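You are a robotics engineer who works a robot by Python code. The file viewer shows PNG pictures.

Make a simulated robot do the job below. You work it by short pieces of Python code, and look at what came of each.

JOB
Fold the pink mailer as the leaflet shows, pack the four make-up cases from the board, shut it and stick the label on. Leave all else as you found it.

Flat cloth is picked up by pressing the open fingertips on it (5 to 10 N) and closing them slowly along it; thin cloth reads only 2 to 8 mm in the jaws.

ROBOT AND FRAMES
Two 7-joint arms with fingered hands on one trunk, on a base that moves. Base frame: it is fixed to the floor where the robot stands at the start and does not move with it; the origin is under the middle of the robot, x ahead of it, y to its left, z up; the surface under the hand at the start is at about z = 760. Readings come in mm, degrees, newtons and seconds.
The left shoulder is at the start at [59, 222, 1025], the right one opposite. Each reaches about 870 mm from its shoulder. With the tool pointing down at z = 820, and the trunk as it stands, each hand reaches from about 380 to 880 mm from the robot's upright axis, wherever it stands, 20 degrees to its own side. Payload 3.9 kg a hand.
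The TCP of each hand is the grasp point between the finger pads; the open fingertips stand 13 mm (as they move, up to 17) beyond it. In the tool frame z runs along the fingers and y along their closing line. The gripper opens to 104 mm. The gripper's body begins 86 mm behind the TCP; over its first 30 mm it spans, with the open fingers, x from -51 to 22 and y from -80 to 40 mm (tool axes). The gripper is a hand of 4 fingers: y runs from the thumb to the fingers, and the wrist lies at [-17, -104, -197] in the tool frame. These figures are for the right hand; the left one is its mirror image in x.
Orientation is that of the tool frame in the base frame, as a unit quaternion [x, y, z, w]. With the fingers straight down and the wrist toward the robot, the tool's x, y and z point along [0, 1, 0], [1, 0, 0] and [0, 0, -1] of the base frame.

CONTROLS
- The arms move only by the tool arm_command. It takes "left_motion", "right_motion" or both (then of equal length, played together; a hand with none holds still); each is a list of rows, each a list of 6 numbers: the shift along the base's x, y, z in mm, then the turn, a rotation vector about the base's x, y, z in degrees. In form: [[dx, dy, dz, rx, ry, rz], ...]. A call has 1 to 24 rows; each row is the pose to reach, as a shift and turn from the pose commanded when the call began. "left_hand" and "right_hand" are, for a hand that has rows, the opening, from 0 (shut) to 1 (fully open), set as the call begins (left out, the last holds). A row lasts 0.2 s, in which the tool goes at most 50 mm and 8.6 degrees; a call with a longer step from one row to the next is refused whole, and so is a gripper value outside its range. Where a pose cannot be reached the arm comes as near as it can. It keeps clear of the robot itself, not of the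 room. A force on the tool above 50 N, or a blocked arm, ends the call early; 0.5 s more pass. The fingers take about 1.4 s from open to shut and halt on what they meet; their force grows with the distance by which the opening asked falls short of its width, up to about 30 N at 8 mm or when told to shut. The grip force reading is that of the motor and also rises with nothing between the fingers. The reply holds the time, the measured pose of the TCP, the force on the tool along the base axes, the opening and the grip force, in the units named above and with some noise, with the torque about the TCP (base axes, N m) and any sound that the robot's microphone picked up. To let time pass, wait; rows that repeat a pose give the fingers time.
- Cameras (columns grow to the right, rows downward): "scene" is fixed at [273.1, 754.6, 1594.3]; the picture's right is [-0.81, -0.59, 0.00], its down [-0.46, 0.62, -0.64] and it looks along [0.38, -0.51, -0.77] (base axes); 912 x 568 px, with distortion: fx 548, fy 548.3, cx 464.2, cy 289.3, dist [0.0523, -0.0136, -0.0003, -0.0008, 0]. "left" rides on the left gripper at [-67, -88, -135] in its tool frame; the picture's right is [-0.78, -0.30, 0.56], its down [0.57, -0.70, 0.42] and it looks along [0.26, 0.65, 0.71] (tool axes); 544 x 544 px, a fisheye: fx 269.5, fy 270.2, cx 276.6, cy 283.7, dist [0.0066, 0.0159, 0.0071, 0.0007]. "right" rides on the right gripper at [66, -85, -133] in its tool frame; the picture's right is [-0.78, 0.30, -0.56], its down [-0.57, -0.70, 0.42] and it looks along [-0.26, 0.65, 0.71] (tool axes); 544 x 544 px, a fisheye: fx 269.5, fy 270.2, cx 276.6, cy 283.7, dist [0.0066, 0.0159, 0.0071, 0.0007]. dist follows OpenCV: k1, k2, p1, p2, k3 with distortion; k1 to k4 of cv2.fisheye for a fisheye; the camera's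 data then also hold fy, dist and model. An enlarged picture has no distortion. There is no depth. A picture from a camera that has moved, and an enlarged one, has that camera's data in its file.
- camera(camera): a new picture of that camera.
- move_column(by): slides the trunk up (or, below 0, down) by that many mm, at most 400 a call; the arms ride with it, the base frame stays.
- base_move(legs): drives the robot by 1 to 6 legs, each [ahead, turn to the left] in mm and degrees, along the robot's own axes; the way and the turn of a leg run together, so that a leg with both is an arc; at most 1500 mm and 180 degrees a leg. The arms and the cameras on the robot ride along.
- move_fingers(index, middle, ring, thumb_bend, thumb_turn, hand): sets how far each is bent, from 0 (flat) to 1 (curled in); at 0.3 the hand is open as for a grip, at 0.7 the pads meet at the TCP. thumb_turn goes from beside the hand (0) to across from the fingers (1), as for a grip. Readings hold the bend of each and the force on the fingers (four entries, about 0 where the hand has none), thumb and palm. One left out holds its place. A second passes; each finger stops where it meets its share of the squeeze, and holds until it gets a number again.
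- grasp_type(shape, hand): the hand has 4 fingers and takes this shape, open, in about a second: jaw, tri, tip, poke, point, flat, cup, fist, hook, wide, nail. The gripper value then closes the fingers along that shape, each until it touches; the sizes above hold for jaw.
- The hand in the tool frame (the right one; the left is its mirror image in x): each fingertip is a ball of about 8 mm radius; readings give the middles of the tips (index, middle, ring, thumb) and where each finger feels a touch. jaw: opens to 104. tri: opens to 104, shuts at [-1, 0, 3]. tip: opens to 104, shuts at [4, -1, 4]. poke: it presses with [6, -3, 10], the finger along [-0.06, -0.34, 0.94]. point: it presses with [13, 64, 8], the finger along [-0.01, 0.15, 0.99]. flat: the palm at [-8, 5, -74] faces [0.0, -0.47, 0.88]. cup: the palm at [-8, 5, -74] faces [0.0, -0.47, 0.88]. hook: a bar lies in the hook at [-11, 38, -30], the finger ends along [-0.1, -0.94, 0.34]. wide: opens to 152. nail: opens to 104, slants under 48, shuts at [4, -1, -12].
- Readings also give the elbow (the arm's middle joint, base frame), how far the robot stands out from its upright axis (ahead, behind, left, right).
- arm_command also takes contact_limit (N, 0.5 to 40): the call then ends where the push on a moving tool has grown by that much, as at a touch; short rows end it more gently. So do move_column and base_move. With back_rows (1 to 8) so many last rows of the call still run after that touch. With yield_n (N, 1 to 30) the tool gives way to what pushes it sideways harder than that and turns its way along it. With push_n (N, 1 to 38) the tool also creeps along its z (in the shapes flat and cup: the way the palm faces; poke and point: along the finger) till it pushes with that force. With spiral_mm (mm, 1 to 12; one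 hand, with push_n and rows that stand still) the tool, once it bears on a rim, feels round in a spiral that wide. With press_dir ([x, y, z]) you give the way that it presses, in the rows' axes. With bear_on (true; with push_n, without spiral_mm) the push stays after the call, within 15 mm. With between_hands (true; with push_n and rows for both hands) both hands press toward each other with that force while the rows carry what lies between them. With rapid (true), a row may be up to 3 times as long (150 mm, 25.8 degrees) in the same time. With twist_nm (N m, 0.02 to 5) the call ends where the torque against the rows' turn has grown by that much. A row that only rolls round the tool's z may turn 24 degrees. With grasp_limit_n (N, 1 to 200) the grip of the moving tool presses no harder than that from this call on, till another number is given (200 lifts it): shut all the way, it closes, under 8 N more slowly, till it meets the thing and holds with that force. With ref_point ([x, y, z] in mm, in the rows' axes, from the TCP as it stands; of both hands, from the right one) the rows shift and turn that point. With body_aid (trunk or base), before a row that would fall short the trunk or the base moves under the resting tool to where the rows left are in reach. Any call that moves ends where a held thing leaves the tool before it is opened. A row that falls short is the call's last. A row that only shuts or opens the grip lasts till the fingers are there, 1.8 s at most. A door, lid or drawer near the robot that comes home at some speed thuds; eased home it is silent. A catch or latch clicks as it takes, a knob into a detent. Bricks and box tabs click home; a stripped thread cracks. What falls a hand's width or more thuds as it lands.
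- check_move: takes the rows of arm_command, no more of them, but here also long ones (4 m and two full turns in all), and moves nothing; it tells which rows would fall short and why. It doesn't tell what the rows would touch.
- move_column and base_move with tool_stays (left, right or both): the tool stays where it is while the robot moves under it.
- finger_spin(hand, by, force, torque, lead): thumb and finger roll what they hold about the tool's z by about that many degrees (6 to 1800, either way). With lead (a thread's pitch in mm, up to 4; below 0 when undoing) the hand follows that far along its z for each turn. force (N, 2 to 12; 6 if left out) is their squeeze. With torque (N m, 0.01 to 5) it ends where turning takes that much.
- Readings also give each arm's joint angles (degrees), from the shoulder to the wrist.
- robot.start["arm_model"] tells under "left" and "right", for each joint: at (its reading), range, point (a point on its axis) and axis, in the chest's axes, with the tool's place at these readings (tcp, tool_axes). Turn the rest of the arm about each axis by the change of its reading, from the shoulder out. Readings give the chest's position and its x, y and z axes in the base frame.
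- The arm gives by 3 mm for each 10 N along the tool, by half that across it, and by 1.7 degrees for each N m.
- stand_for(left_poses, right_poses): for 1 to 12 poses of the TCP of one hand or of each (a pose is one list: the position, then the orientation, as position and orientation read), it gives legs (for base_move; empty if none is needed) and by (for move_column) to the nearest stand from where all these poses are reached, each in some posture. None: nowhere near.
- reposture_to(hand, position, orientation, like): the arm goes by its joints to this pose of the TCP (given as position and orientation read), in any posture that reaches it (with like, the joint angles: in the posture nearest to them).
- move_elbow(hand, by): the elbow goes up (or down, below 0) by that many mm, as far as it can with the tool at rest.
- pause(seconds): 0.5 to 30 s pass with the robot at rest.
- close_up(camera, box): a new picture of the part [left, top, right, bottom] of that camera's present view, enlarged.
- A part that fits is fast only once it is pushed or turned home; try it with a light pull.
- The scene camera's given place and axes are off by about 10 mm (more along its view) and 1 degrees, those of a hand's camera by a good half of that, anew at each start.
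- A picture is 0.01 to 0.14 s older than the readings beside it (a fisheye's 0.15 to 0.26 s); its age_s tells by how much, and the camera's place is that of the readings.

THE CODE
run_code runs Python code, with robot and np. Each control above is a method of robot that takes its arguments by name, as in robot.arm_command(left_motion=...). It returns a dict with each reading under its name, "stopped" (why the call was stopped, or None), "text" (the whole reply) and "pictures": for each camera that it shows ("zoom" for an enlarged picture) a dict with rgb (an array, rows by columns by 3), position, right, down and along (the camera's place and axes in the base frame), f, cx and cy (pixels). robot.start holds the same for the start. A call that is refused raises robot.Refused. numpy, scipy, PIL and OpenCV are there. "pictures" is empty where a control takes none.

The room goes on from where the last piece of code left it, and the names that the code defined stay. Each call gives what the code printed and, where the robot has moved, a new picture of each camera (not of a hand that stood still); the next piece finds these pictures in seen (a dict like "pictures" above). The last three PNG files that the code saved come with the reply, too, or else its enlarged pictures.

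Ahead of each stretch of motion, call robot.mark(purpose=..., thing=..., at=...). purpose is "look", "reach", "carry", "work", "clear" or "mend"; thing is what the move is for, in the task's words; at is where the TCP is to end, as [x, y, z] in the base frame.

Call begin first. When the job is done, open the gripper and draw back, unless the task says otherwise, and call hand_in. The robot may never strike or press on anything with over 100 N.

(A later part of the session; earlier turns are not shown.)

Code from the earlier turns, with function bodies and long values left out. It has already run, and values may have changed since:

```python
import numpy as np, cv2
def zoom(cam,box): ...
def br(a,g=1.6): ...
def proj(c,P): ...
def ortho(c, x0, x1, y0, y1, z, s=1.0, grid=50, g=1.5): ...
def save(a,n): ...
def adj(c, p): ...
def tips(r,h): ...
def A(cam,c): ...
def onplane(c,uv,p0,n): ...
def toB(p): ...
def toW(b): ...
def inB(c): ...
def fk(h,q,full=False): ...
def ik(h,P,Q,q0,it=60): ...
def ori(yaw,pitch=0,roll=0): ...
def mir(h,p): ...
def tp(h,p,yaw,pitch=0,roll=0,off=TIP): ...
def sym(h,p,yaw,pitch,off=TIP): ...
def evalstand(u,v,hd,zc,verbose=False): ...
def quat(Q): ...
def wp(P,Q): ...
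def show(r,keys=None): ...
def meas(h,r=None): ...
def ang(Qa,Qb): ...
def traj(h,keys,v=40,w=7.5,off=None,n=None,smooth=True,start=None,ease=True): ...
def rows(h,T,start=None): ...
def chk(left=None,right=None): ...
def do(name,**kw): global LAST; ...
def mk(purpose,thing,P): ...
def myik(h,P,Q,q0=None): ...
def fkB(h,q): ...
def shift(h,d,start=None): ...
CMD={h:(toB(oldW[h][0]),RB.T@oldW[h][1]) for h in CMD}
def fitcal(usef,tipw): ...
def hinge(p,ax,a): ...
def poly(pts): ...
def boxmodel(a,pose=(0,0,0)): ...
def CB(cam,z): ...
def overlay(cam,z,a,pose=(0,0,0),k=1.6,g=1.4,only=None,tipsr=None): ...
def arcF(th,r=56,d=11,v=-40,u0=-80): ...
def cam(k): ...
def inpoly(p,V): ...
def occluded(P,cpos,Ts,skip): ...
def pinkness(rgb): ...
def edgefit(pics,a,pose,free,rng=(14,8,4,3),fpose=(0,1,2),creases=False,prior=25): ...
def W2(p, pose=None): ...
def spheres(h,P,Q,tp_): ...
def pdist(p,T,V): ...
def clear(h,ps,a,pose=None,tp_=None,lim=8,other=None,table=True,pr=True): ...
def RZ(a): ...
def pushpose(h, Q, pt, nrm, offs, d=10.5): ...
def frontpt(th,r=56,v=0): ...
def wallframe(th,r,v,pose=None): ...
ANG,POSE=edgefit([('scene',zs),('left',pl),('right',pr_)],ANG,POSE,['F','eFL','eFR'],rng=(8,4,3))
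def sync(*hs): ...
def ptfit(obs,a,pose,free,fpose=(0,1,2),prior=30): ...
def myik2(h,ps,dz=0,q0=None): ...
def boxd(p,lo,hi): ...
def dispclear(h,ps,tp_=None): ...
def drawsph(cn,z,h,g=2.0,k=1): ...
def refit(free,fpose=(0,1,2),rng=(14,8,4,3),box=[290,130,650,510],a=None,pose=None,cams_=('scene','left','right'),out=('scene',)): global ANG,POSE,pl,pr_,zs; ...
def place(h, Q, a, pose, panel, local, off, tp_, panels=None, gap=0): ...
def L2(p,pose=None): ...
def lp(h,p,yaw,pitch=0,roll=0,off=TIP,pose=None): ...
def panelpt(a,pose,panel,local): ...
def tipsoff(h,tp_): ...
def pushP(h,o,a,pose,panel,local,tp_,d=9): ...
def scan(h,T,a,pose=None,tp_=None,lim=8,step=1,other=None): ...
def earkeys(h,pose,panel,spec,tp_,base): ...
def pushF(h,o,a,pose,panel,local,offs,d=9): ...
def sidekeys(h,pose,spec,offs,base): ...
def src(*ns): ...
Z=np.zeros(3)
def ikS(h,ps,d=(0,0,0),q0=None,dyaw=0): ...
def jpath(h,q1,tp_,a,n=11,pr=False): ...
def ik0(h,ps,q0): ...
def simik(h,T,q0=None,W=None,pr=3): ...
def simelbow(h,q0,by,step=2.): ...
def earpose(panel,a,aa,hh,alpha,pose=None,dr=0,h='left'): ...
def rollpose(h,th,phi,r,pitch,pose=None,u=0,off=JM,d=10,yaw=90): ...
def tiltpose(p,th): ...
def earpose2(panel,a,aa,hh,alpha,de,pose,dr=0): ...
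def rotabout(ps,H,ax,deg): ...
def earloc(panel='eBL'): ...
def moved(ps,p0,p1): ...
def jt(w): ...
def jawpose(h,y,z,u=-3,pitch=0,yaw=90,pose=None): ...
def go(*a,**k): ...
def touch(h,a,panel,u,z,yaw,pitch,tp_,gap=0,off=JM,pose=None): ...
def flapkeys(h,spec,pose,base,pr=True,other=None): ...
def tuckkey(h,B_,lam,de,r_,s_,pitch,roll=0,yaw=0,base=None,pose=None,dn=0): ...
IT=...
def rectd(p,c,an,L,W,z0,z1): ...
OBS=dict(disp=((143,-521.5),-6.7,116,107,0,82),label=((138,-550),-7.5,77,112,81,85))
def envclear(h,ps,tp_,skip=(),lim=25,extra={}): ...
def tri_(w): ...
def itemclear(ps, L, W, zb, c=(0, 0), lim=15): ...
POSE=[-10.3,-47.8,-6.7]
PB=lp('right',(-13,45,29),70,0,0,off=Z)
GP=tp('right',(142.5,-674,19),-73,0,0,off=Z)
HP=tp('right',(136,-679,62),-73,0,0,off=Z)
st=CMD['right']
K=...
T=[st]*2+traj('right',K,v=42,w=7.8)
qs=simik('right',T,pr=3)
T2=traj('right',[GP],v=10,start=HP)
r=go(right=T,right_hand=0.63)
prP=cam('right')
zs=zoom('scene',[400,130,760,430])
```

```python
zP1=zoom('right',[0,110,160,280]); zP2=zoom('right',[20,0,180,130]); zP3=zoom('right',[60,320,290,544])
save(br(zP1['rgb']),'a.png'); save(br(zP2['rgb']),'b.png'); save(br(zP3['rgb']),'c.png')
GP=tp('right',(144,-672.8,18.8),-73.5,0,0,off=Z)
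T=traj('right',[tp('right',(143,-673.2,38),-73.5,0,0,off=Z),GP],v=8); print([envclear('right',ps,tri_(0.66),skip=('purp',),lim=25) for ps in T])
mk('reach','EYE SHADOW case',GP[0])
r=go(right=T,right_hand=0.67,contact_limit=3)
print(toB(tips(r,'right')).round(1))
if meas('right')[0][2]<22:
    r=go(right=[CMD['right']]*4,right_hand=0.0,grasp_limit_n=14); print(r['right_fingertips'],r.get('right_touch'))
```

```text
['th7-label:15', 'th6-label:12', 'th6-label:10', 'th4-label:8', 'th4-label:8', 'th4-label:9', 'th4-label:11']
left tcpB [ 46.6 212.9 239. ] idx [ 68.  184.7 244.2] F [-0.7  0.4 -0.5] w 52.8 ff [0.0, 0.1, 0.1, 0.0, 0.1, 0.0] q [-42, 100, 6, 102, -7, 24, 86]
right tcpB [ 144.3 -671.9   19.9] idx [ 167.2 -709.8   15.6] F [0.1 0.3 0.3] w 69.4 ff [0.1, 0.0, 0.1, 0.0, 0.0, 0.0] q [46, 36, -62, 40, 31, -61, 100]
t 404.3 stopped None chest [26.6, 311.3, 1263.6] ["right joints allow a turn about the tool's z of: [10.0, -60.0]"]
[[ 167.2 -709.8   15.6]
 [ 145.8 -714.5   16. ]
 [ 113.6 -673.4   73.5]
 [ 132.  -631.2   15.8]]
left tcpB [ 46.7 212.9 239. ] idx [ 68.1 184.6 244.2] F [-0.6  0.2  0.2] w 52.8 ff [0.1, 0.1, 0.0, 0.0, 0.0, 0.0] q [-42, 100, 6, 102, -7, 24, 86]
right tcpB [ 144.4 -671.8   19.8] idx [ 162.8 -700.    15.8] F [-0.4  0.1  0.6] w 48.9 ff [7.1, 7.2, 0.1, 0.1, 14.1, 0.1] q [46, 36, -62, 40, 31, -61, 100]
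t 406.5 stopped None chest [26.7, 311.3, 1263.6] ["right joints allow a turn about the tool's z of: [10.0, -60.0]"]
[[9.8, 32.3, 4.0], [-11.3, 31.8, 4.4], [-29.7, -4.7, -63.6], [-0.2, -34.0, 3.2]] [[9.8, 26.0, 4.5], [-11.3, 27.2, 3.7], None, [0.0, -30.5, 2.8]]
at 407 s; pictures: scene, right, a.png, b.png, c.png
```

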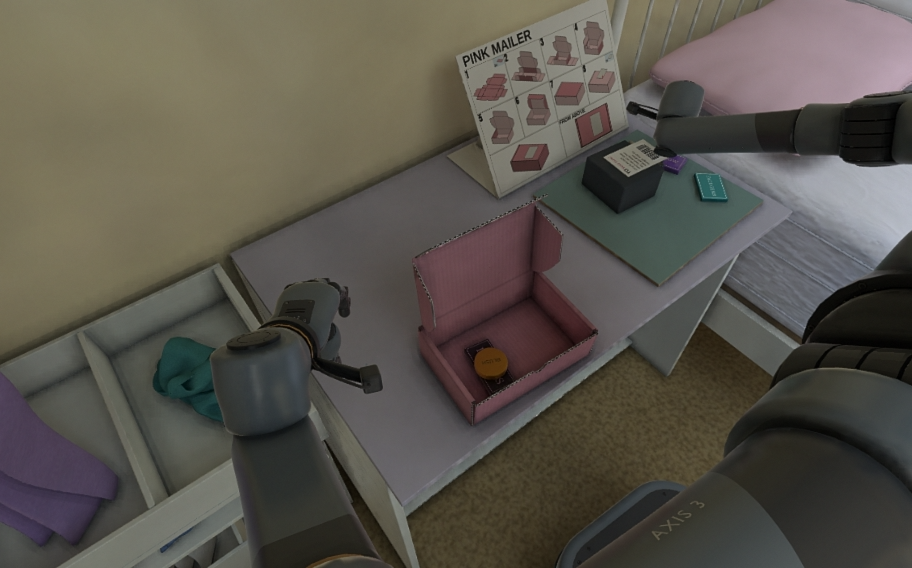

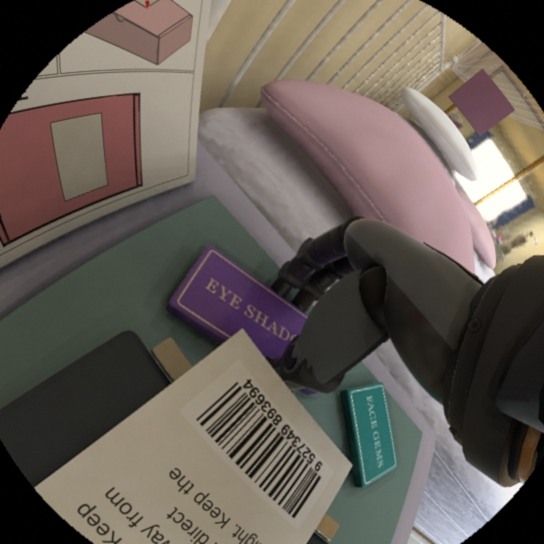

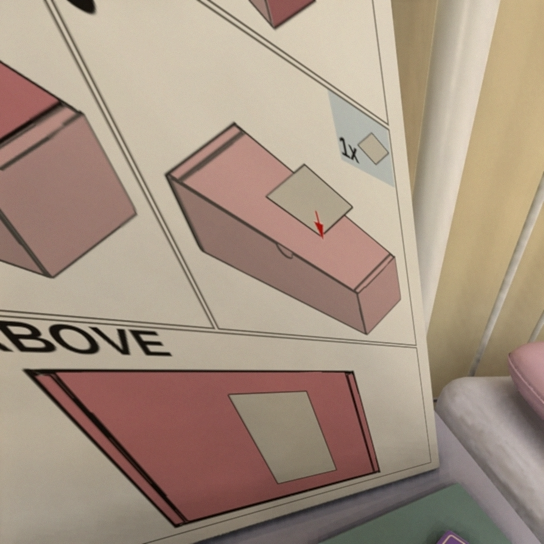

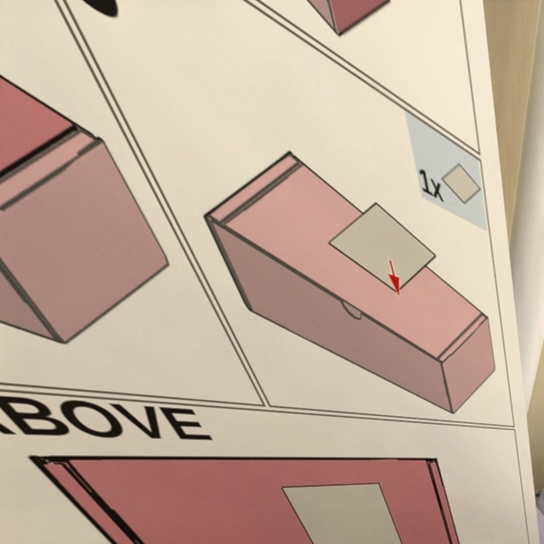

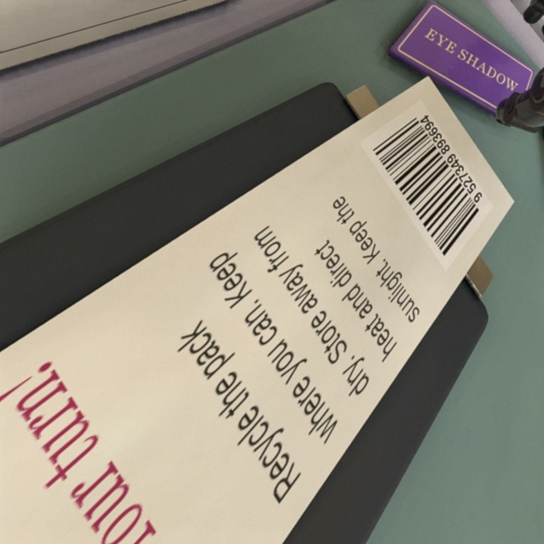

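```python
zq=zoom('scene',[400,270,610,430]); c=CB('scene',zq)
def orthoL(c,z,s=3.2,R=(-100,100,-140,140),pose=None):
    pose=pose or POSE; H=int((R[1]-R[0])*s); W=int((R[3]-R[2])*s)
    X,Y=np.meshgrid(R[1]-np.arange(H)/s,R[3]-np.arange(W)/s,indexing='ij')
    P=np.stack([X.ravel(),Y.ravel(),np.full(X.size,z)],1)@RZ(pose[2]).T+[pose[0],pose[1],0]
    uv=proj(c,P).astype(np.float32); im=br(cv2.remap(c['rgb'],uv[:,0].reshape(H,W),uv[:,1].reshape(H,W),cv2.INTER_CUBIC),1.8).copy()
    for x in range(int(np.ceil(R[0]/20))*20,R[1]+1,20):
        r_=int((R[1]-x)*s); cv2.putText(im,str(x),(2,r_+4),0,0.4,(255,255,0),1)
        for y in range(int(np.ceil(R[2]/20))*20,R[3]+1,20): cv2.circle(im,(int((R[3]-y)*s),r_),1,(0,255,255),-1)
    for y in range(int(np.ceil(R[2]/20))*20,R[3]+1,20): cv2.putText(im,str(y),(int((R[3]-y)*s)-12,14),0,0.4,(255,255,0),1)
    return im
save(orthoL(c,14),'a.png'); save(orthoL(c,28),'b.png'); save(orthoL(c,0),'c.png')
for P,yw in(((-10,-50,15),-90),((-8,-50,15),-80),((8,-57,15),0)):
    ps=lp('right',P,yw,0,0,off=Z); o=clear('right',ps,ANG,tp_=tri_(0.62),lim=20,table=False,pr=False); print(yw,[(v[0],k[1],round(v[1])) for k,v in o.items() if k[1]!='base'])
    K=[shift('right',(-3,-3,45)),tp('right',(70,-660,122),-62,0,0,off=Z),tp('right',(-25,-450,138),(yw-70)/2,0,0,off=Z),lp('right',(-45,-170,130),yw,0,0,off=Z),lp('right',(P[0]-5,P[1],100),yw,0,0,off=Z),ps]
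    T=traj('right',K,v=40,w=7); simik('right',T,pr=6); chk(right=T)
```

```text
-90 [('ipip', 'eFR', 19), ('ipip', 'eBR', 19), ('ipip', 'iR', 15), ('imp', 'eFR', 18), ('imp', 'eBR', 18), ('imp', 'iR', 14), ('idip', 'eFR', 17), ('idip', 'eBR', 17), ('idip', 'iR', 12), ('itip', 'iR', 15), ('mpip', 'mR', 10), ('mpip', 'iR', 3), ('mpip', 'eFR', 6), ('mpip', 'oR', 11), ('mmp', 'eFR', 7), ('mmp', 'oR', 12), ('mmp', 'iR', 3), ('mdip', 'eFR', 7), ('mdip', 'oR', 11), ('mdip', 'iR', 2), ('mtip', 'iR', 15), ('cam', 'lid', 14)]
    5 [28, 68, -51, 103, 29, -83, 109] e0
    11 [38, 45, -65, 119, 33, -115, 148] e33
    17 [61, 10, -81, 93, 63, -115, 172] e65
    22 [59, -19, -88, 40, 54, -103, 168] e0
check: right hand would fall short: row 14, 15, 16, 17, 18, 19, 20, 21, 22, 23 (row 14: joint 6, 7 at its end (1 is at the shoulder); short by 15.0 mm and 1.0 degrees; the last pose is in reach with the trunk moved by -100.0 mm; with body_aid the robot looks for a place from which the rows are in reach)
right fingertips at the last pose, as now bent (base frame): [[484.0, 228.0, 774.0], [464.0, 236.0, 774.0], [460.0, 277.0, 841.0], [499.0, 294.0, 775.0]]
-80 [('ipip', 'iR', 18), ('imp', 'iR', 17), ('idip', 'eBR', 19), ('idip', 'iR', 15), ('itip', 'iR', 17), ('mpip', 'mR', 9), ('mpip', 'iR', 3), ('mpip', 'eFR', 5), ('mpip', 'eBR', 14), ('mpip', 'oR', 11), ('mmp', 'eFR', 6), ('mmp', 'eBR', 14), ('mmp', 'oR', 11), ('mmp', 'iR', 3), ('mdip', 'eFR', 6), ('mdip', 'eBR', 13), ('mdip', 'oR', 10), ('mdip', 'iR', 1), ('mtip', 'eFR', 19), ('mtip', 'iR', 13)]
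    5 [28, 68, -51, 104, 29, -82, 108] e0
    11 [34, 45, -63, 120, 26, -115, 140] e26
    17 [64, 12, -85, 96, 62, -115, 172] e34
    22 [63, -14, -95, 50, 58, -101, 165] e0
check: right hand would fall short: row 15, 16, 17, 18, 19, 20 (row 15: joint 6, 7 at its end (1 is at the shoulder); short by 15.0 mm and 1.0 degrees; the last pose is in reach with the trunk moved by -50.0 mm; with body_aid the robot looks for a place from which the rows are in reach)
right fingertips at the last pose, as now bent (base frame): [[492.0, 228.0, 774.0], [471.0, 231.0, 774.0], [460.0, 272.0, 841.0], [495.0, 295.0, 775.0]]
0 [('mpip', 'B', 14), ('mpip', 'lid', 18), ('mmp', 'B', 14), ('mdip', 'B', 12), ('rmcp', 'dR', 17), ('rpp', 'mR', 20), ('rpip', 'iR', 18), ('rmp', 'iR', 19), ('rdip', 'iR', 19)]
    5 [26, 72, -52, 106, 28, -72, 100] e0
    11 [26, 63, -64, 131, 11, -85, 99] e0
    17 [38, 30, -80, 118, 4, -93, 92] e0
    22 [41, 14, -86, 86, 3, -76, 97] e0
check: every row is in reach
right fingertips at the last pose, as now bent (base frame): [[534.0, 246.0, 774.0], [526.0, 227.0, 774.0], [485.0, 222.0, 841.0], [468.0, 261.0, 775.0]]
at 407 s; pictures: scene, a.png, b.png, c.png
```

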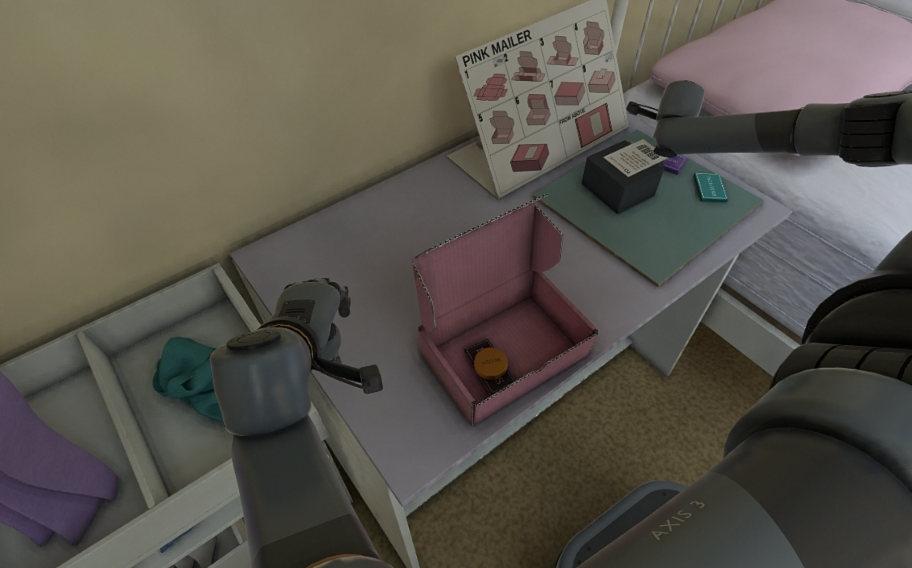

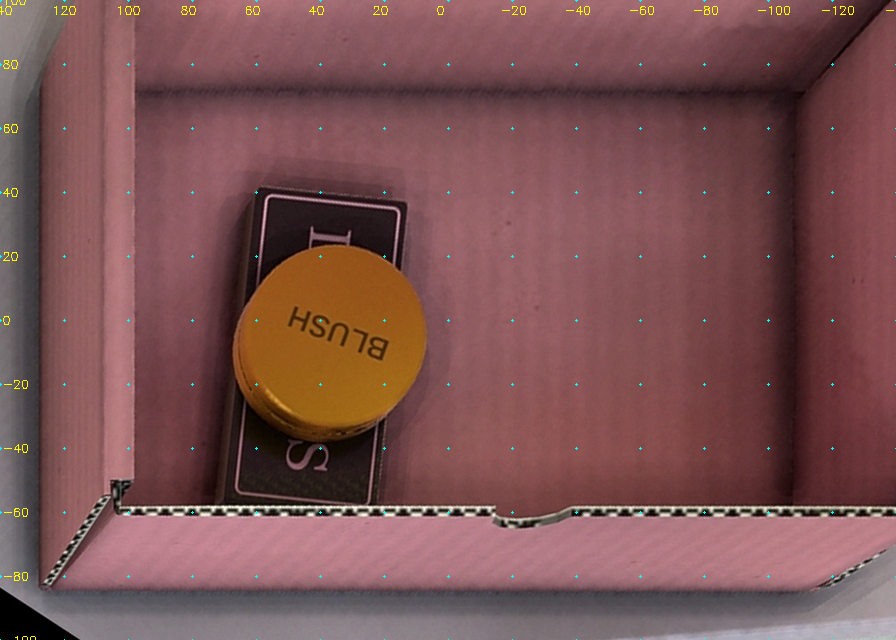

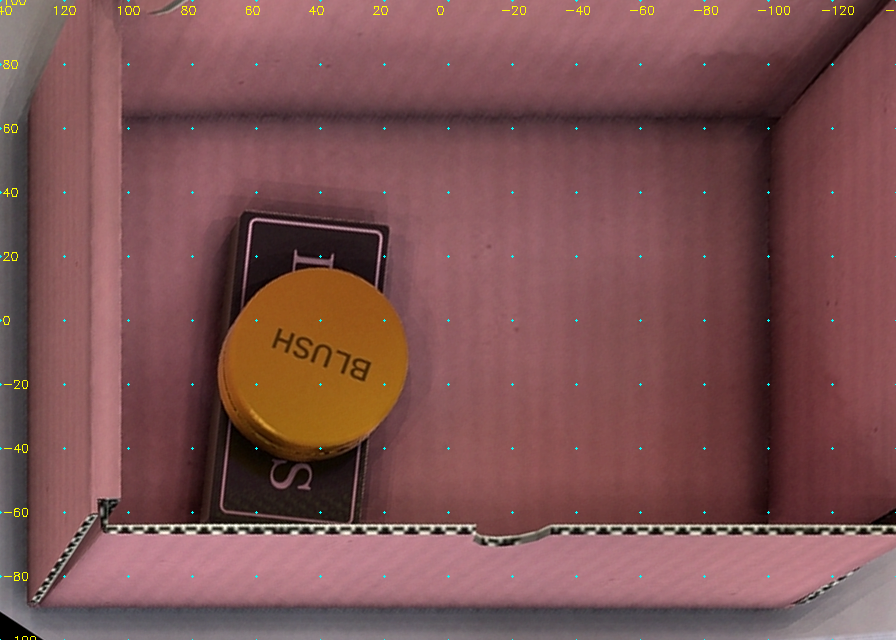

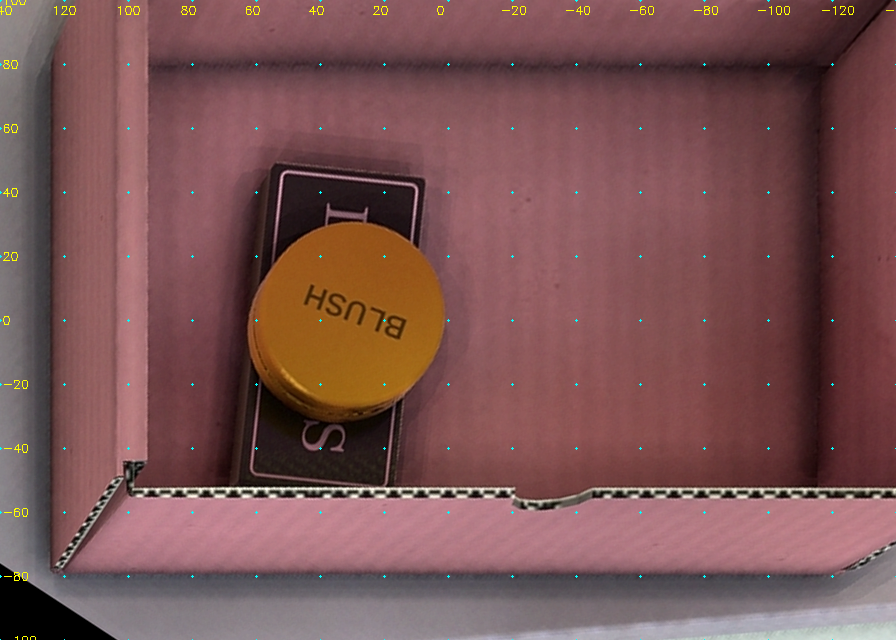

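```python
pg=cam('right'); c=CB('right',pg); P,Q=meas('right')
def orthoT(c,P,Q,zt,s=4,R=(-80,90,-60,60)):
    # tool-frame view: right=+x tool, up=+y tool
    H=int((R[3]-R[2])*s); W=int((R[1]-R[0])*s)
    Y,X=np.meshgrid(R[3]-np.arange(H)/s,R[0]+np.arange(W)/s,indexing='ij')
    Pw=np.stack([X.ravel(),Y.ravel(),np.full(X.size,zt)],1)@Q.T+P
    uv=proj(c,Pw).astype(np.float32); im=br(cv2.remap(c['rgb'],uv[:,0].reshape(H,W),uv[:,1].reshape(H,W),cv2.INTER_CUBIC),1.8).copy()
    for x in range(int(np.ceil(R[0]/10))*10,R[1]+1,10):
        cv2.putText(im,str(x),(int((x-R[0])*s)-10,12),0,0.35,(255,255,0),1)
        for y in range(int(np.ceil(R[2]/10))*10,R[3]+1,10): cv2.circle(im,(int((x-R[0])*s),int((R[3]-y)*s)),1,(0,255,255),-1)
    for y in range(int(np.ceil(R[2]/10))*10,R[3]+1,10): cv2.putText(im,str(y),(2,int((R[3]-y)*s)+4),0,0.35,(255,255,0),1)
    return im
save(orthoT(c,P,Q,0.5),'a.png')
zq=zoom('scene',[640,135,700,185]); save(orthoT(CB('scene',zq),P,Q,0.5),'b.png')
```

```text
at 407 s; pictures: a.png, b.png
```

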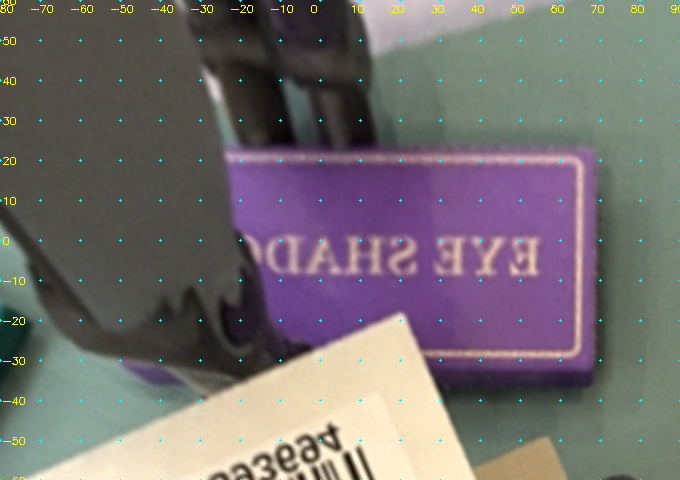

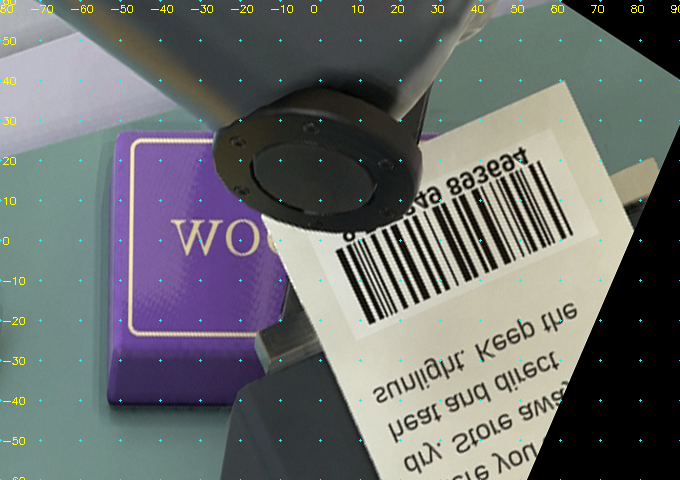

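```python
IT.pop('purp',None)
PP=lp('right',(0,-60,15),0,0,0,off=Z)
K=[shift('right',(-4,-4,45)),tp('right',(75,-668,120),-60,0,0,off=Z),tp('right',(-20,-470,136),-30,0,0,off=Z),lp('right',(-42,-190,128),-4,0,0,off=Z),lp('right',(-22,-62,114),0,0,0,off=Z),lp('right',(-3,-59,80),0,0,0,off=Z),shift('right',(0,0,34),PP)]
T=traj('right',K,v=36,w=6.5); print(len(T))
scan('right',T,ANG,tp_=tri_(0.5),lim=12); print([envclear('right',ps,tri_(0.5),lim=15) for ps in T[:9]]); print([itemclear(ps,118,53,14,(10,-2)) for ps in T[-11:]])
def itemenv(ps,L,W,zb,c): return round(min(rectd(ps[0]+ps[1]@np.array([x+c[0],y+c[1],z]),*o) for x in np.linspace(-L/2,L/2,7) for y in(-W/2,W/2) for z in(0,zb) for o in OBS.values()))
print([itemenv(ps,118,53,14,(10,-2)) for ps in T[:12]]); simik('right',T,pr=5)
mk('carry','EYE SHADOW case',PP[0])
r=go(right=T); print(r['right_fingertips'],r.get('right_touch'))
pg=cam('right'); c=CB('right',pg); P,Q=meas('right')
zq=zoom('scene',[440,270,610,400])
save(br(zq['rgb']),'a.png'); save(orthoL(c,28),'b.png'); save(orthoL(c,P[2]-0.5),'c.png'); print(L2(P))
```

```text
24
19 mpip-dR:10 mmp-dR:11
['th4-label:12', '', '', '', '', '', '', '', '']
[(99, ''), (89, 'oR'), (62, 'mR'), (43, 'mR'), (38, 'mR'), (36, 'mR'), (33, 'mR'), (28, 'mR'), (15, 'iR'), (8, 'iR'), (6, 'iR')]
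[47, 27, 11, 20, 25, 31, 32, 38, 48, 64, 89, 113]
    4 [29, 69, -52, 96, 31, -69, 96] e0
    9 [22, 74, -56, 125, 18, -72, 97] e0
    14 [27, 55, -70, 132, 5, -87, 94] e0
    19 [38, 23, -80, 113, 4, -95, 93] e0
    23 [40, 16, -83, 93, 3, -82, 95] e0
left tcpB [ 46.7 213.  239. ] idx [ 68.1 184.7 244.2] F [ 0.  -0.2  0.5] w 52.8 ff [0.1, 0.0, 0.0, 0.0, 0.0, 0.0] q [-43, 100, 7, 102, -8, 24, 86]
right tcpB [ -17.6 -107.4   50.6] idx [  15.7 -101.6   46.7] F [ 0.2  0.3 -0.9] w 48.6 ff [6.8, 7.0, 0.0, 0.0, 13.8, 0.0] q [41, 16, -84, 93, 4, -82, 95]
t 411.8 stopped None chest [26.6, 310.4, 1263.4] ["right joints allow a turn about the tool's z of: [50.0, -80.0]"]
[[9.8, 32.3, 4.0], [-11.3, 31.8, 4.4], [-29.9, -4.6, -64.4], [-0.2, -35.4, 3.1]] [[10.5, 27.3, 3.1], [-11.2, 27.2, 4.2], None, [0.4, -29.2, 2.4]]
[ -0.3 -60.1  50.6]
at 412 s; pictures: scene, right, a.png, b.png, c.png
```

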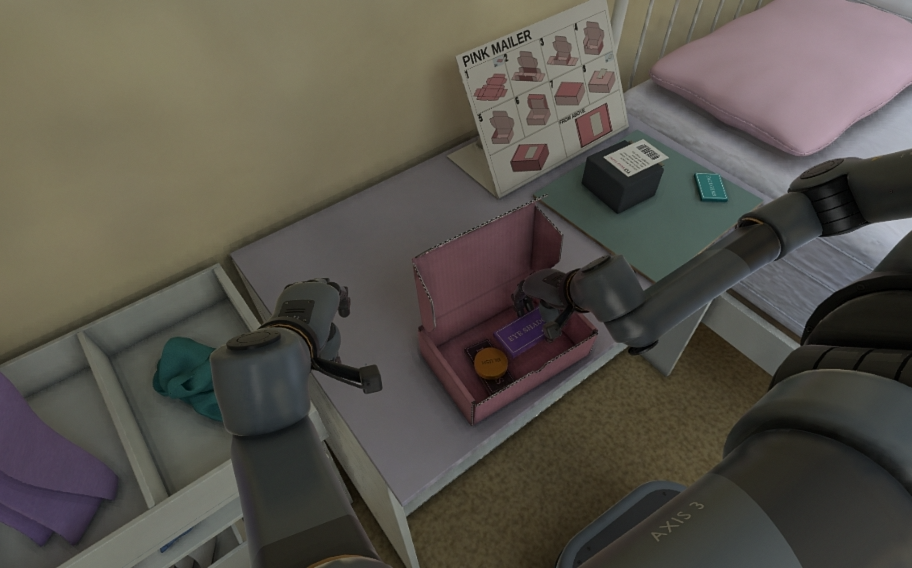

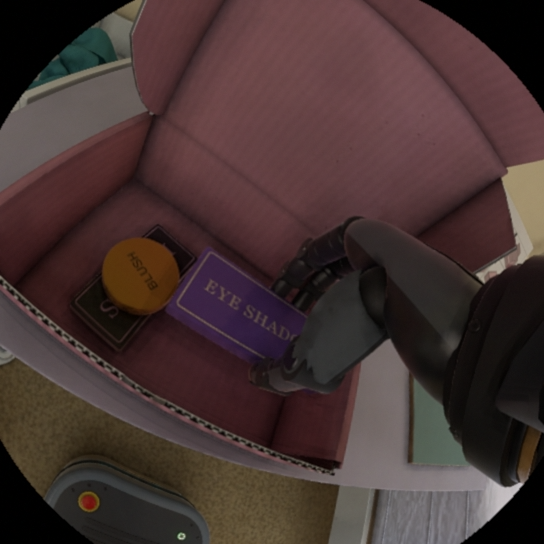

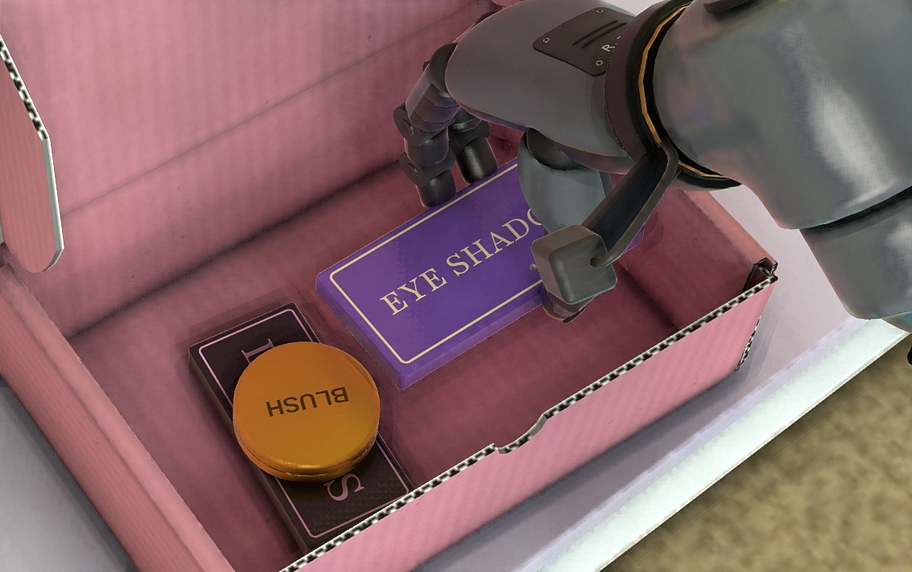

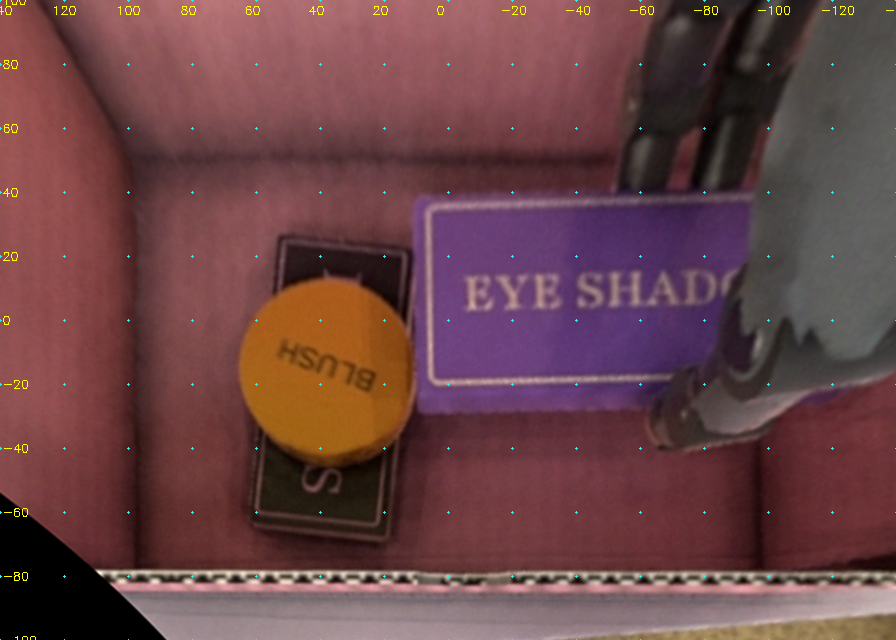

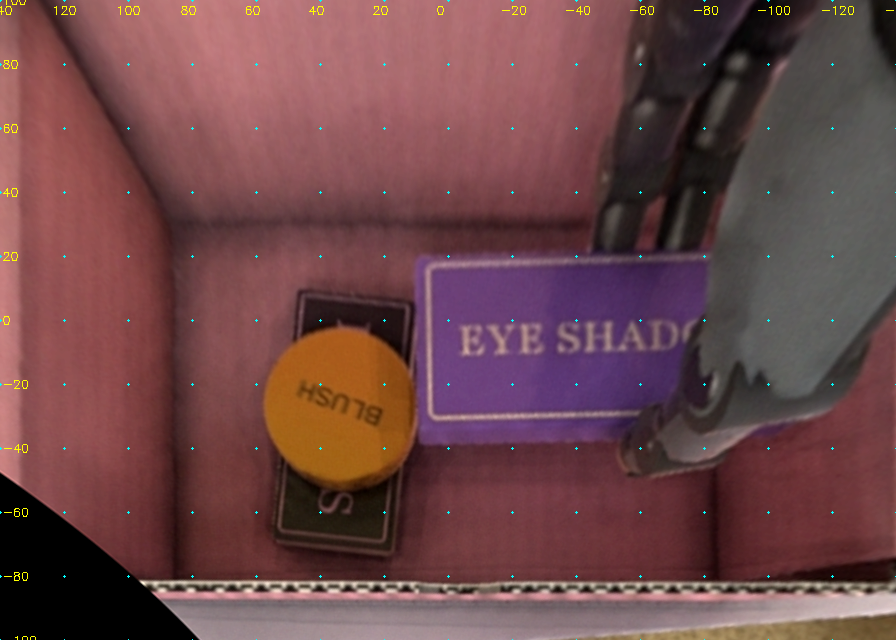

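```python
K=[lp('right',(0,-62.6,42),0,0,0,off=Z),lp('right',(0,-62.6,22),0,0,0,off=Z),lp('right',(0,-61.6,11.5),0,0,0,off=Z)]
T=traj('right',K,v=5,ease=False)
r=go(right=T,contact_limit=2.5); print(L2(meas('right')[0]))
pg=cam('right'); c=CB('right',pg); save(orthoL(c,14),'b.png')
zq=zoom('scene',[440,270,610,400]); save(br(zq['rgb']),'a.png')
```

```text
left tcpB [ 46.7 213.  239. ] idx [ 68.1 184.7 244.2] F [-0.  -0.6  0.3] w 52.8 ff [0.1, 0.0, 0.1, 0.0, 0.0, 0.0] q [-43, 100, 7, 102, -8, 24, 86]
right tcpB [ -19.4 -107.8   14.6] idx [  12.9 -101.7   10.4] F [0.4 0.2 0.1] w 48.3 ff [6.7, 7.0, 0.0, 0.0, 13.5, 0.0] q [39, 14, -86, 87, 2, -77, 97]
t 414.2 stopped stopped in row 8 (right hand): the force on the tool changed by as much as was asked; the commanded pose now lies on the row's line, as far along as the tool got chest [26.5, 310.5, 1263.4] ["right joints allow a turn about the tool's z of: [50.0, -160.0]", "stopped in row 8 (right hand): the force on the tool changed by as much as was asked; the commanded pose now lies on the row's line, as far along as the tool got"]
[ -2.1 -60.7  14.6]
at 414 s; pictures: scene, right, b.png, a.png
```

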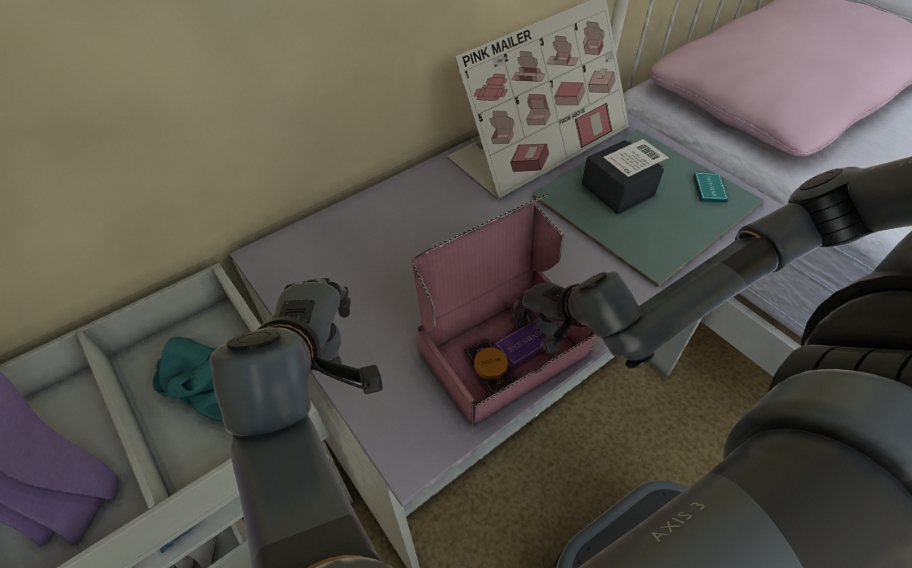

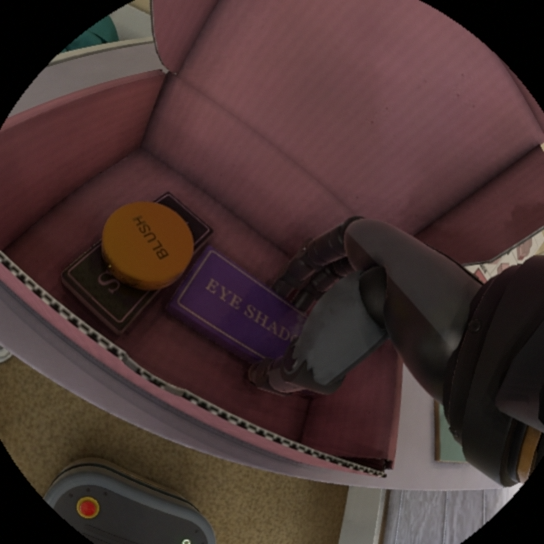

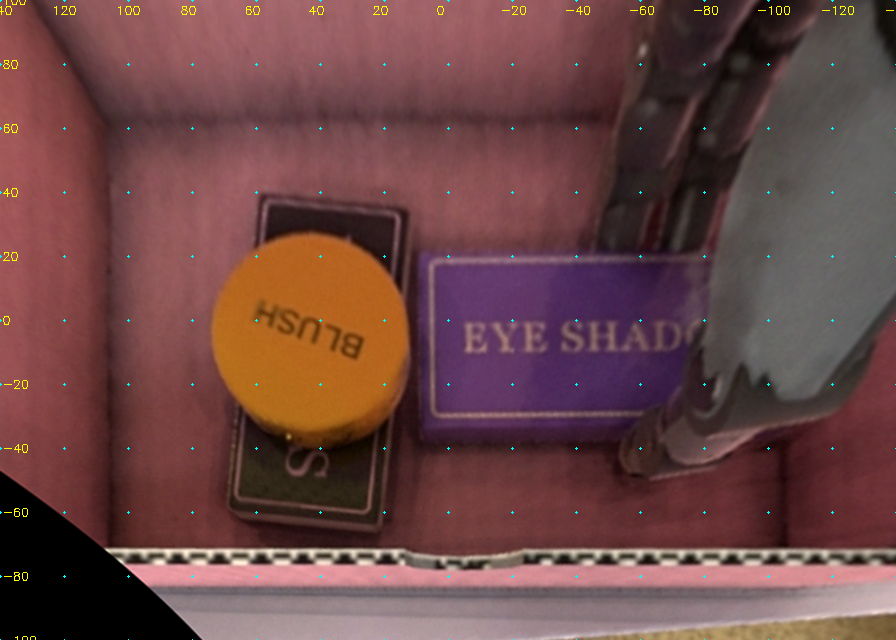

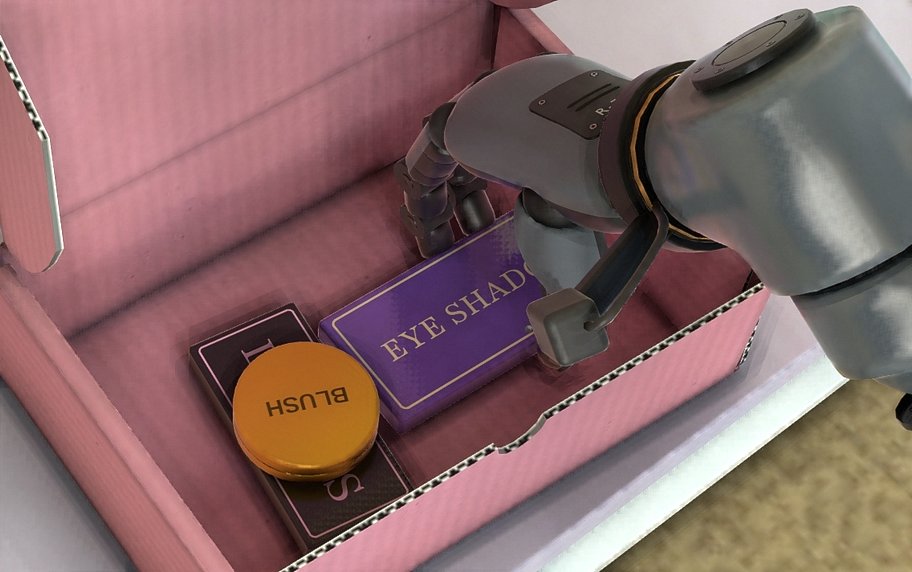

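```python
GG=tp('right',(14,-672,19.3),45.7,0,0,off=Z); HG=shift('right',(-2,3,34),GG)
st=CMD['right']
K=[shift('right',(0,0,25)),lp('right',(-6,-59,80),0,0,0,off=Z),lp('right',(-32,-70,114),3,0,0,off=Z),lp('right',(-52,-200,124),16,0,0,off=Z),tp('right',(-35,-470,112),28,0,0,off=Z),tp('right',(0,-645,78),43,0,0,off=Z),HG]
T=[st]*2+traj('right',K,v=42,w=7.5); print(len(T))
scan('right',T,ANG,tp_=tri_(0.65),lim=8); print([envclear('right',ps,tri_(0.65),lim=25) for ps in T[-9:]]); qs=simik('right',T,pr=4)
mk('reach','FACE GEMS case',HG[0])
r=go(right=T,right_hand=0.65)
prG=cam('right'); save(ortho(CB('right',prG),-80,260,-780,-400,19,s=2.2),'a.png')
zq=zoom('scene',[440,270,610,400]); save(orthoL(CB('scene',zq),14),'b.png')
```

```text
20
0 itip-base:2 mtip-base:2 th10-base:3 itip-table:4 mtip-table:4
1 itip-base:2 mtip-base:2 th10-base:3 itip-table:4 mtip-table:4
['', '', '', '', '', '', '', '', '']
    3 [41, 17, -82, 98, 5, -86, 94] e0
    7 [35, 49, -81, 130, 4, -77, 82] e0
    11 [34, 82, -77, 131, 15, -37, 66] e0
    15 [72, 90, -113, 113, 93, -8, -12] e1
    19 [47, 74, -76, 67, 142, -43, -81] e0
left tcpB [ 46.6 212.9 239. ] idx [ 68.  184.7 244.2] F [ 0.1 -0.7 -0.8] w 52.8 ff [0.1, 0.1, 0.1, 0.1, 0.0, 0.1] q [-42, 101, 6, 102, -7, 24, 86]
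right tcpB [  13.1 -669.5   52.1] idx [  33.7 -632.4   48.5] F [ 0.  -0.1  0.3] w 67.0 ff [0.1, 0.0, 0.0, 0.0, 0.1, 0.0] q [46, 74, -75, 66, 141, -43, -81]
t 420.0 stopped None chest [26.5, 310.1, 1263.8] ["right joints allow a turn about the tool's z of: [30.0, -40.0]"]
at 420 s; pictures: scene, right, a.png, b.png
```

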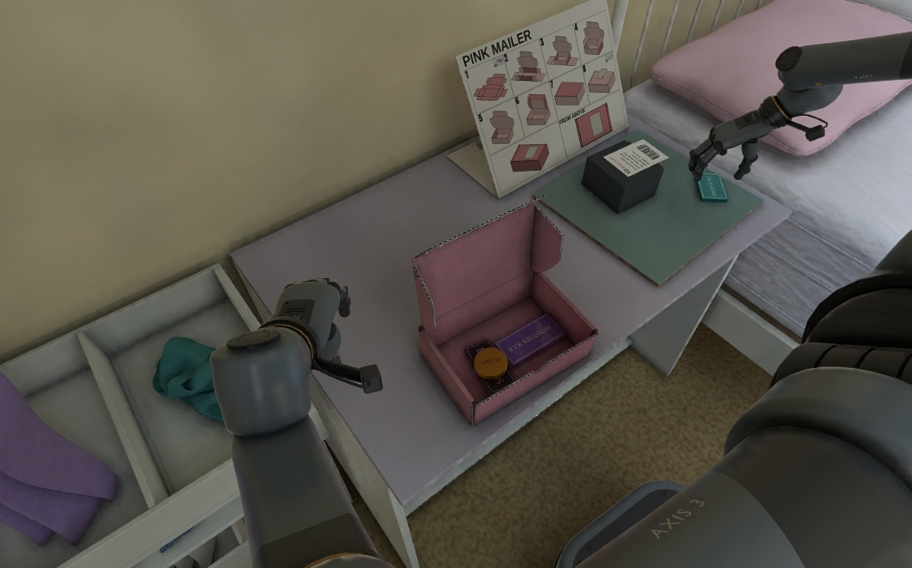

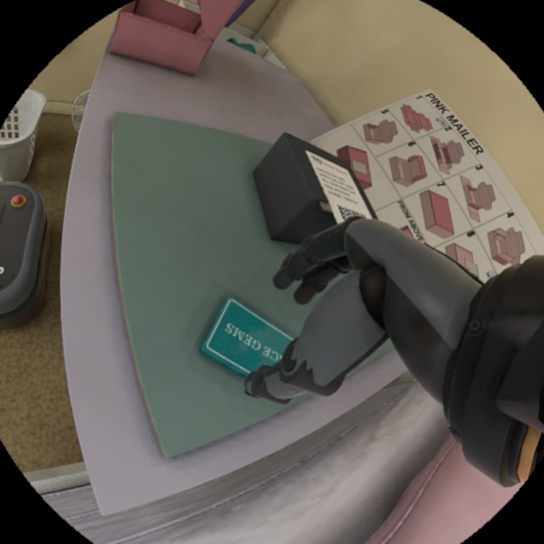

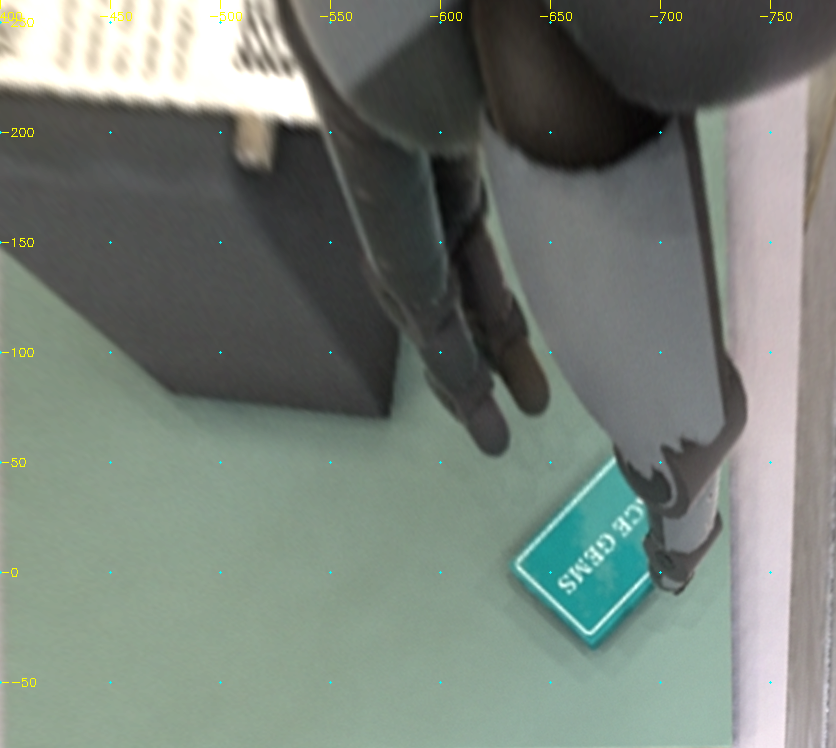

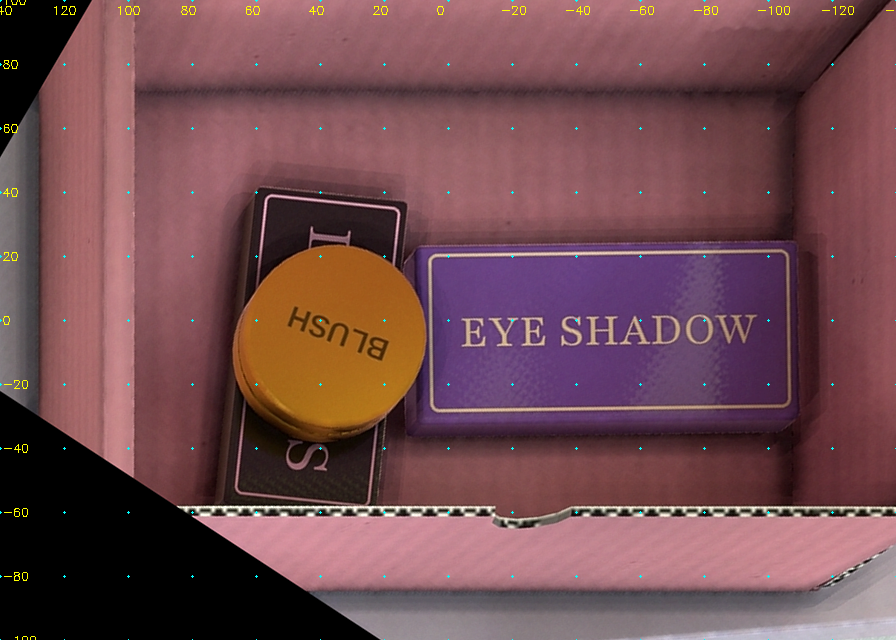

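```python
zG=zoom('right',[240,110,440,280]); zG2=zoom('right',[370,130,520,290])
GG=tp('right',(13,-674.5,19.3),45,0,0,off=Z)
T=traj('right',[shift('right',(0,0,16),GG),GG],v=8); simik('right',T)
mk('reach','FACE GEMS case',GG[0])
r=go(right=T,right_hand=0.69,contact_limit=3)
print(toB(tips(r,'right')).round(1))
if meas('right')[0][2]<22:
    r=go(right=[CMD['right']]*4,right_hand=0.0,grasp_limit_n=12); print(r['right_fingertips'],r.get('right_touch'))
pg=cam('right'); c=CB('right',pg); P,Q=meas('right'); save(orthoT(c,P,Q,0.5),'a.png'); save(br(zG['rgb']),'b.png')
```

```text
2 [45, 71, -74, 62, 141, -44, -82] e0
    5 [44, 68, -73, 58, 141, -44, -85] e0
left tcpB [ 46.6 212.9 239.1] idx [ 68.  184.6 244.3] F [ 0.2 -0.5  0.4] w 52.8 ff [0.0, 0.1, 0.0, 0.0, 0.0, 0.0] q [-42, 101, 6, 102, -7, 24, 86]
right tcpB [  15.  -675.1   19.7] idx [  37.  -637.2   16.2] F [0.8 0.5 0.1] w 70.5 ff [0.1, 0.6, 0.0, 0.1, 0.1, 0.1] q [44, 67, -72, 56, 140, -45, -85]
t 422.3 stopped stopped in row 6 (right hand): the force on the tool changed by as much as was asked; the commanded pose now lies on the row's line, as far along as the tool got chest [26.4, 310.2, 1263.8] ["right joints allow a turn about the tool's z of: [30.0, -20.0]", "stopped in row 6 (right hand): the force on the tool changed by as much as was asked; the commanded pose now lies on the row's line, as far along as the tool got"]
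[[  37.  -637.2   16.2]
 [  52.9 -653.3   15.4]
 [  31.2 -700.9   74. ]
 [ -15.3 -706.7   17.2]]
left tcpB [ 46.6 212.8 239. ] idx [ 68.  184.5 244.2] F [-0.3 -0.2 -0.1] w 52.8 ff [0.0, 0.1, 0.0, 0.1, 0.0, 0.0] q [-42, 101, 6, 102, -7, 24, 86]
right tcpB [  14.1 -675.7   20.5] idx [  31.3 -645.4   16.3] F [0.2 0.8 0.9] w 49.3 ff [6.4, 5.6, 0.0, 0.1, 11.4, 0.1] q [43, 67, -72, 57, 140, -45, -85]
t 424.2 stopped None chest [26.5, 310.1, 1263.8] ["right joints allow a turn about the tool's z of: [30.0, -20.0]"]
[[9.1, 33.7, 4.1], [-11.5, 32.9, 4.2], [-29.7, -6.8, -60.7], [0.1, -34.0, 3.3]] [[10.3, 27.6, 5.5], [-11.1, 28.7, 3.6], None, [-0.5, -27.3, 3.0]]
at 424 s; pictures: scene, right, a.png, b.png
```

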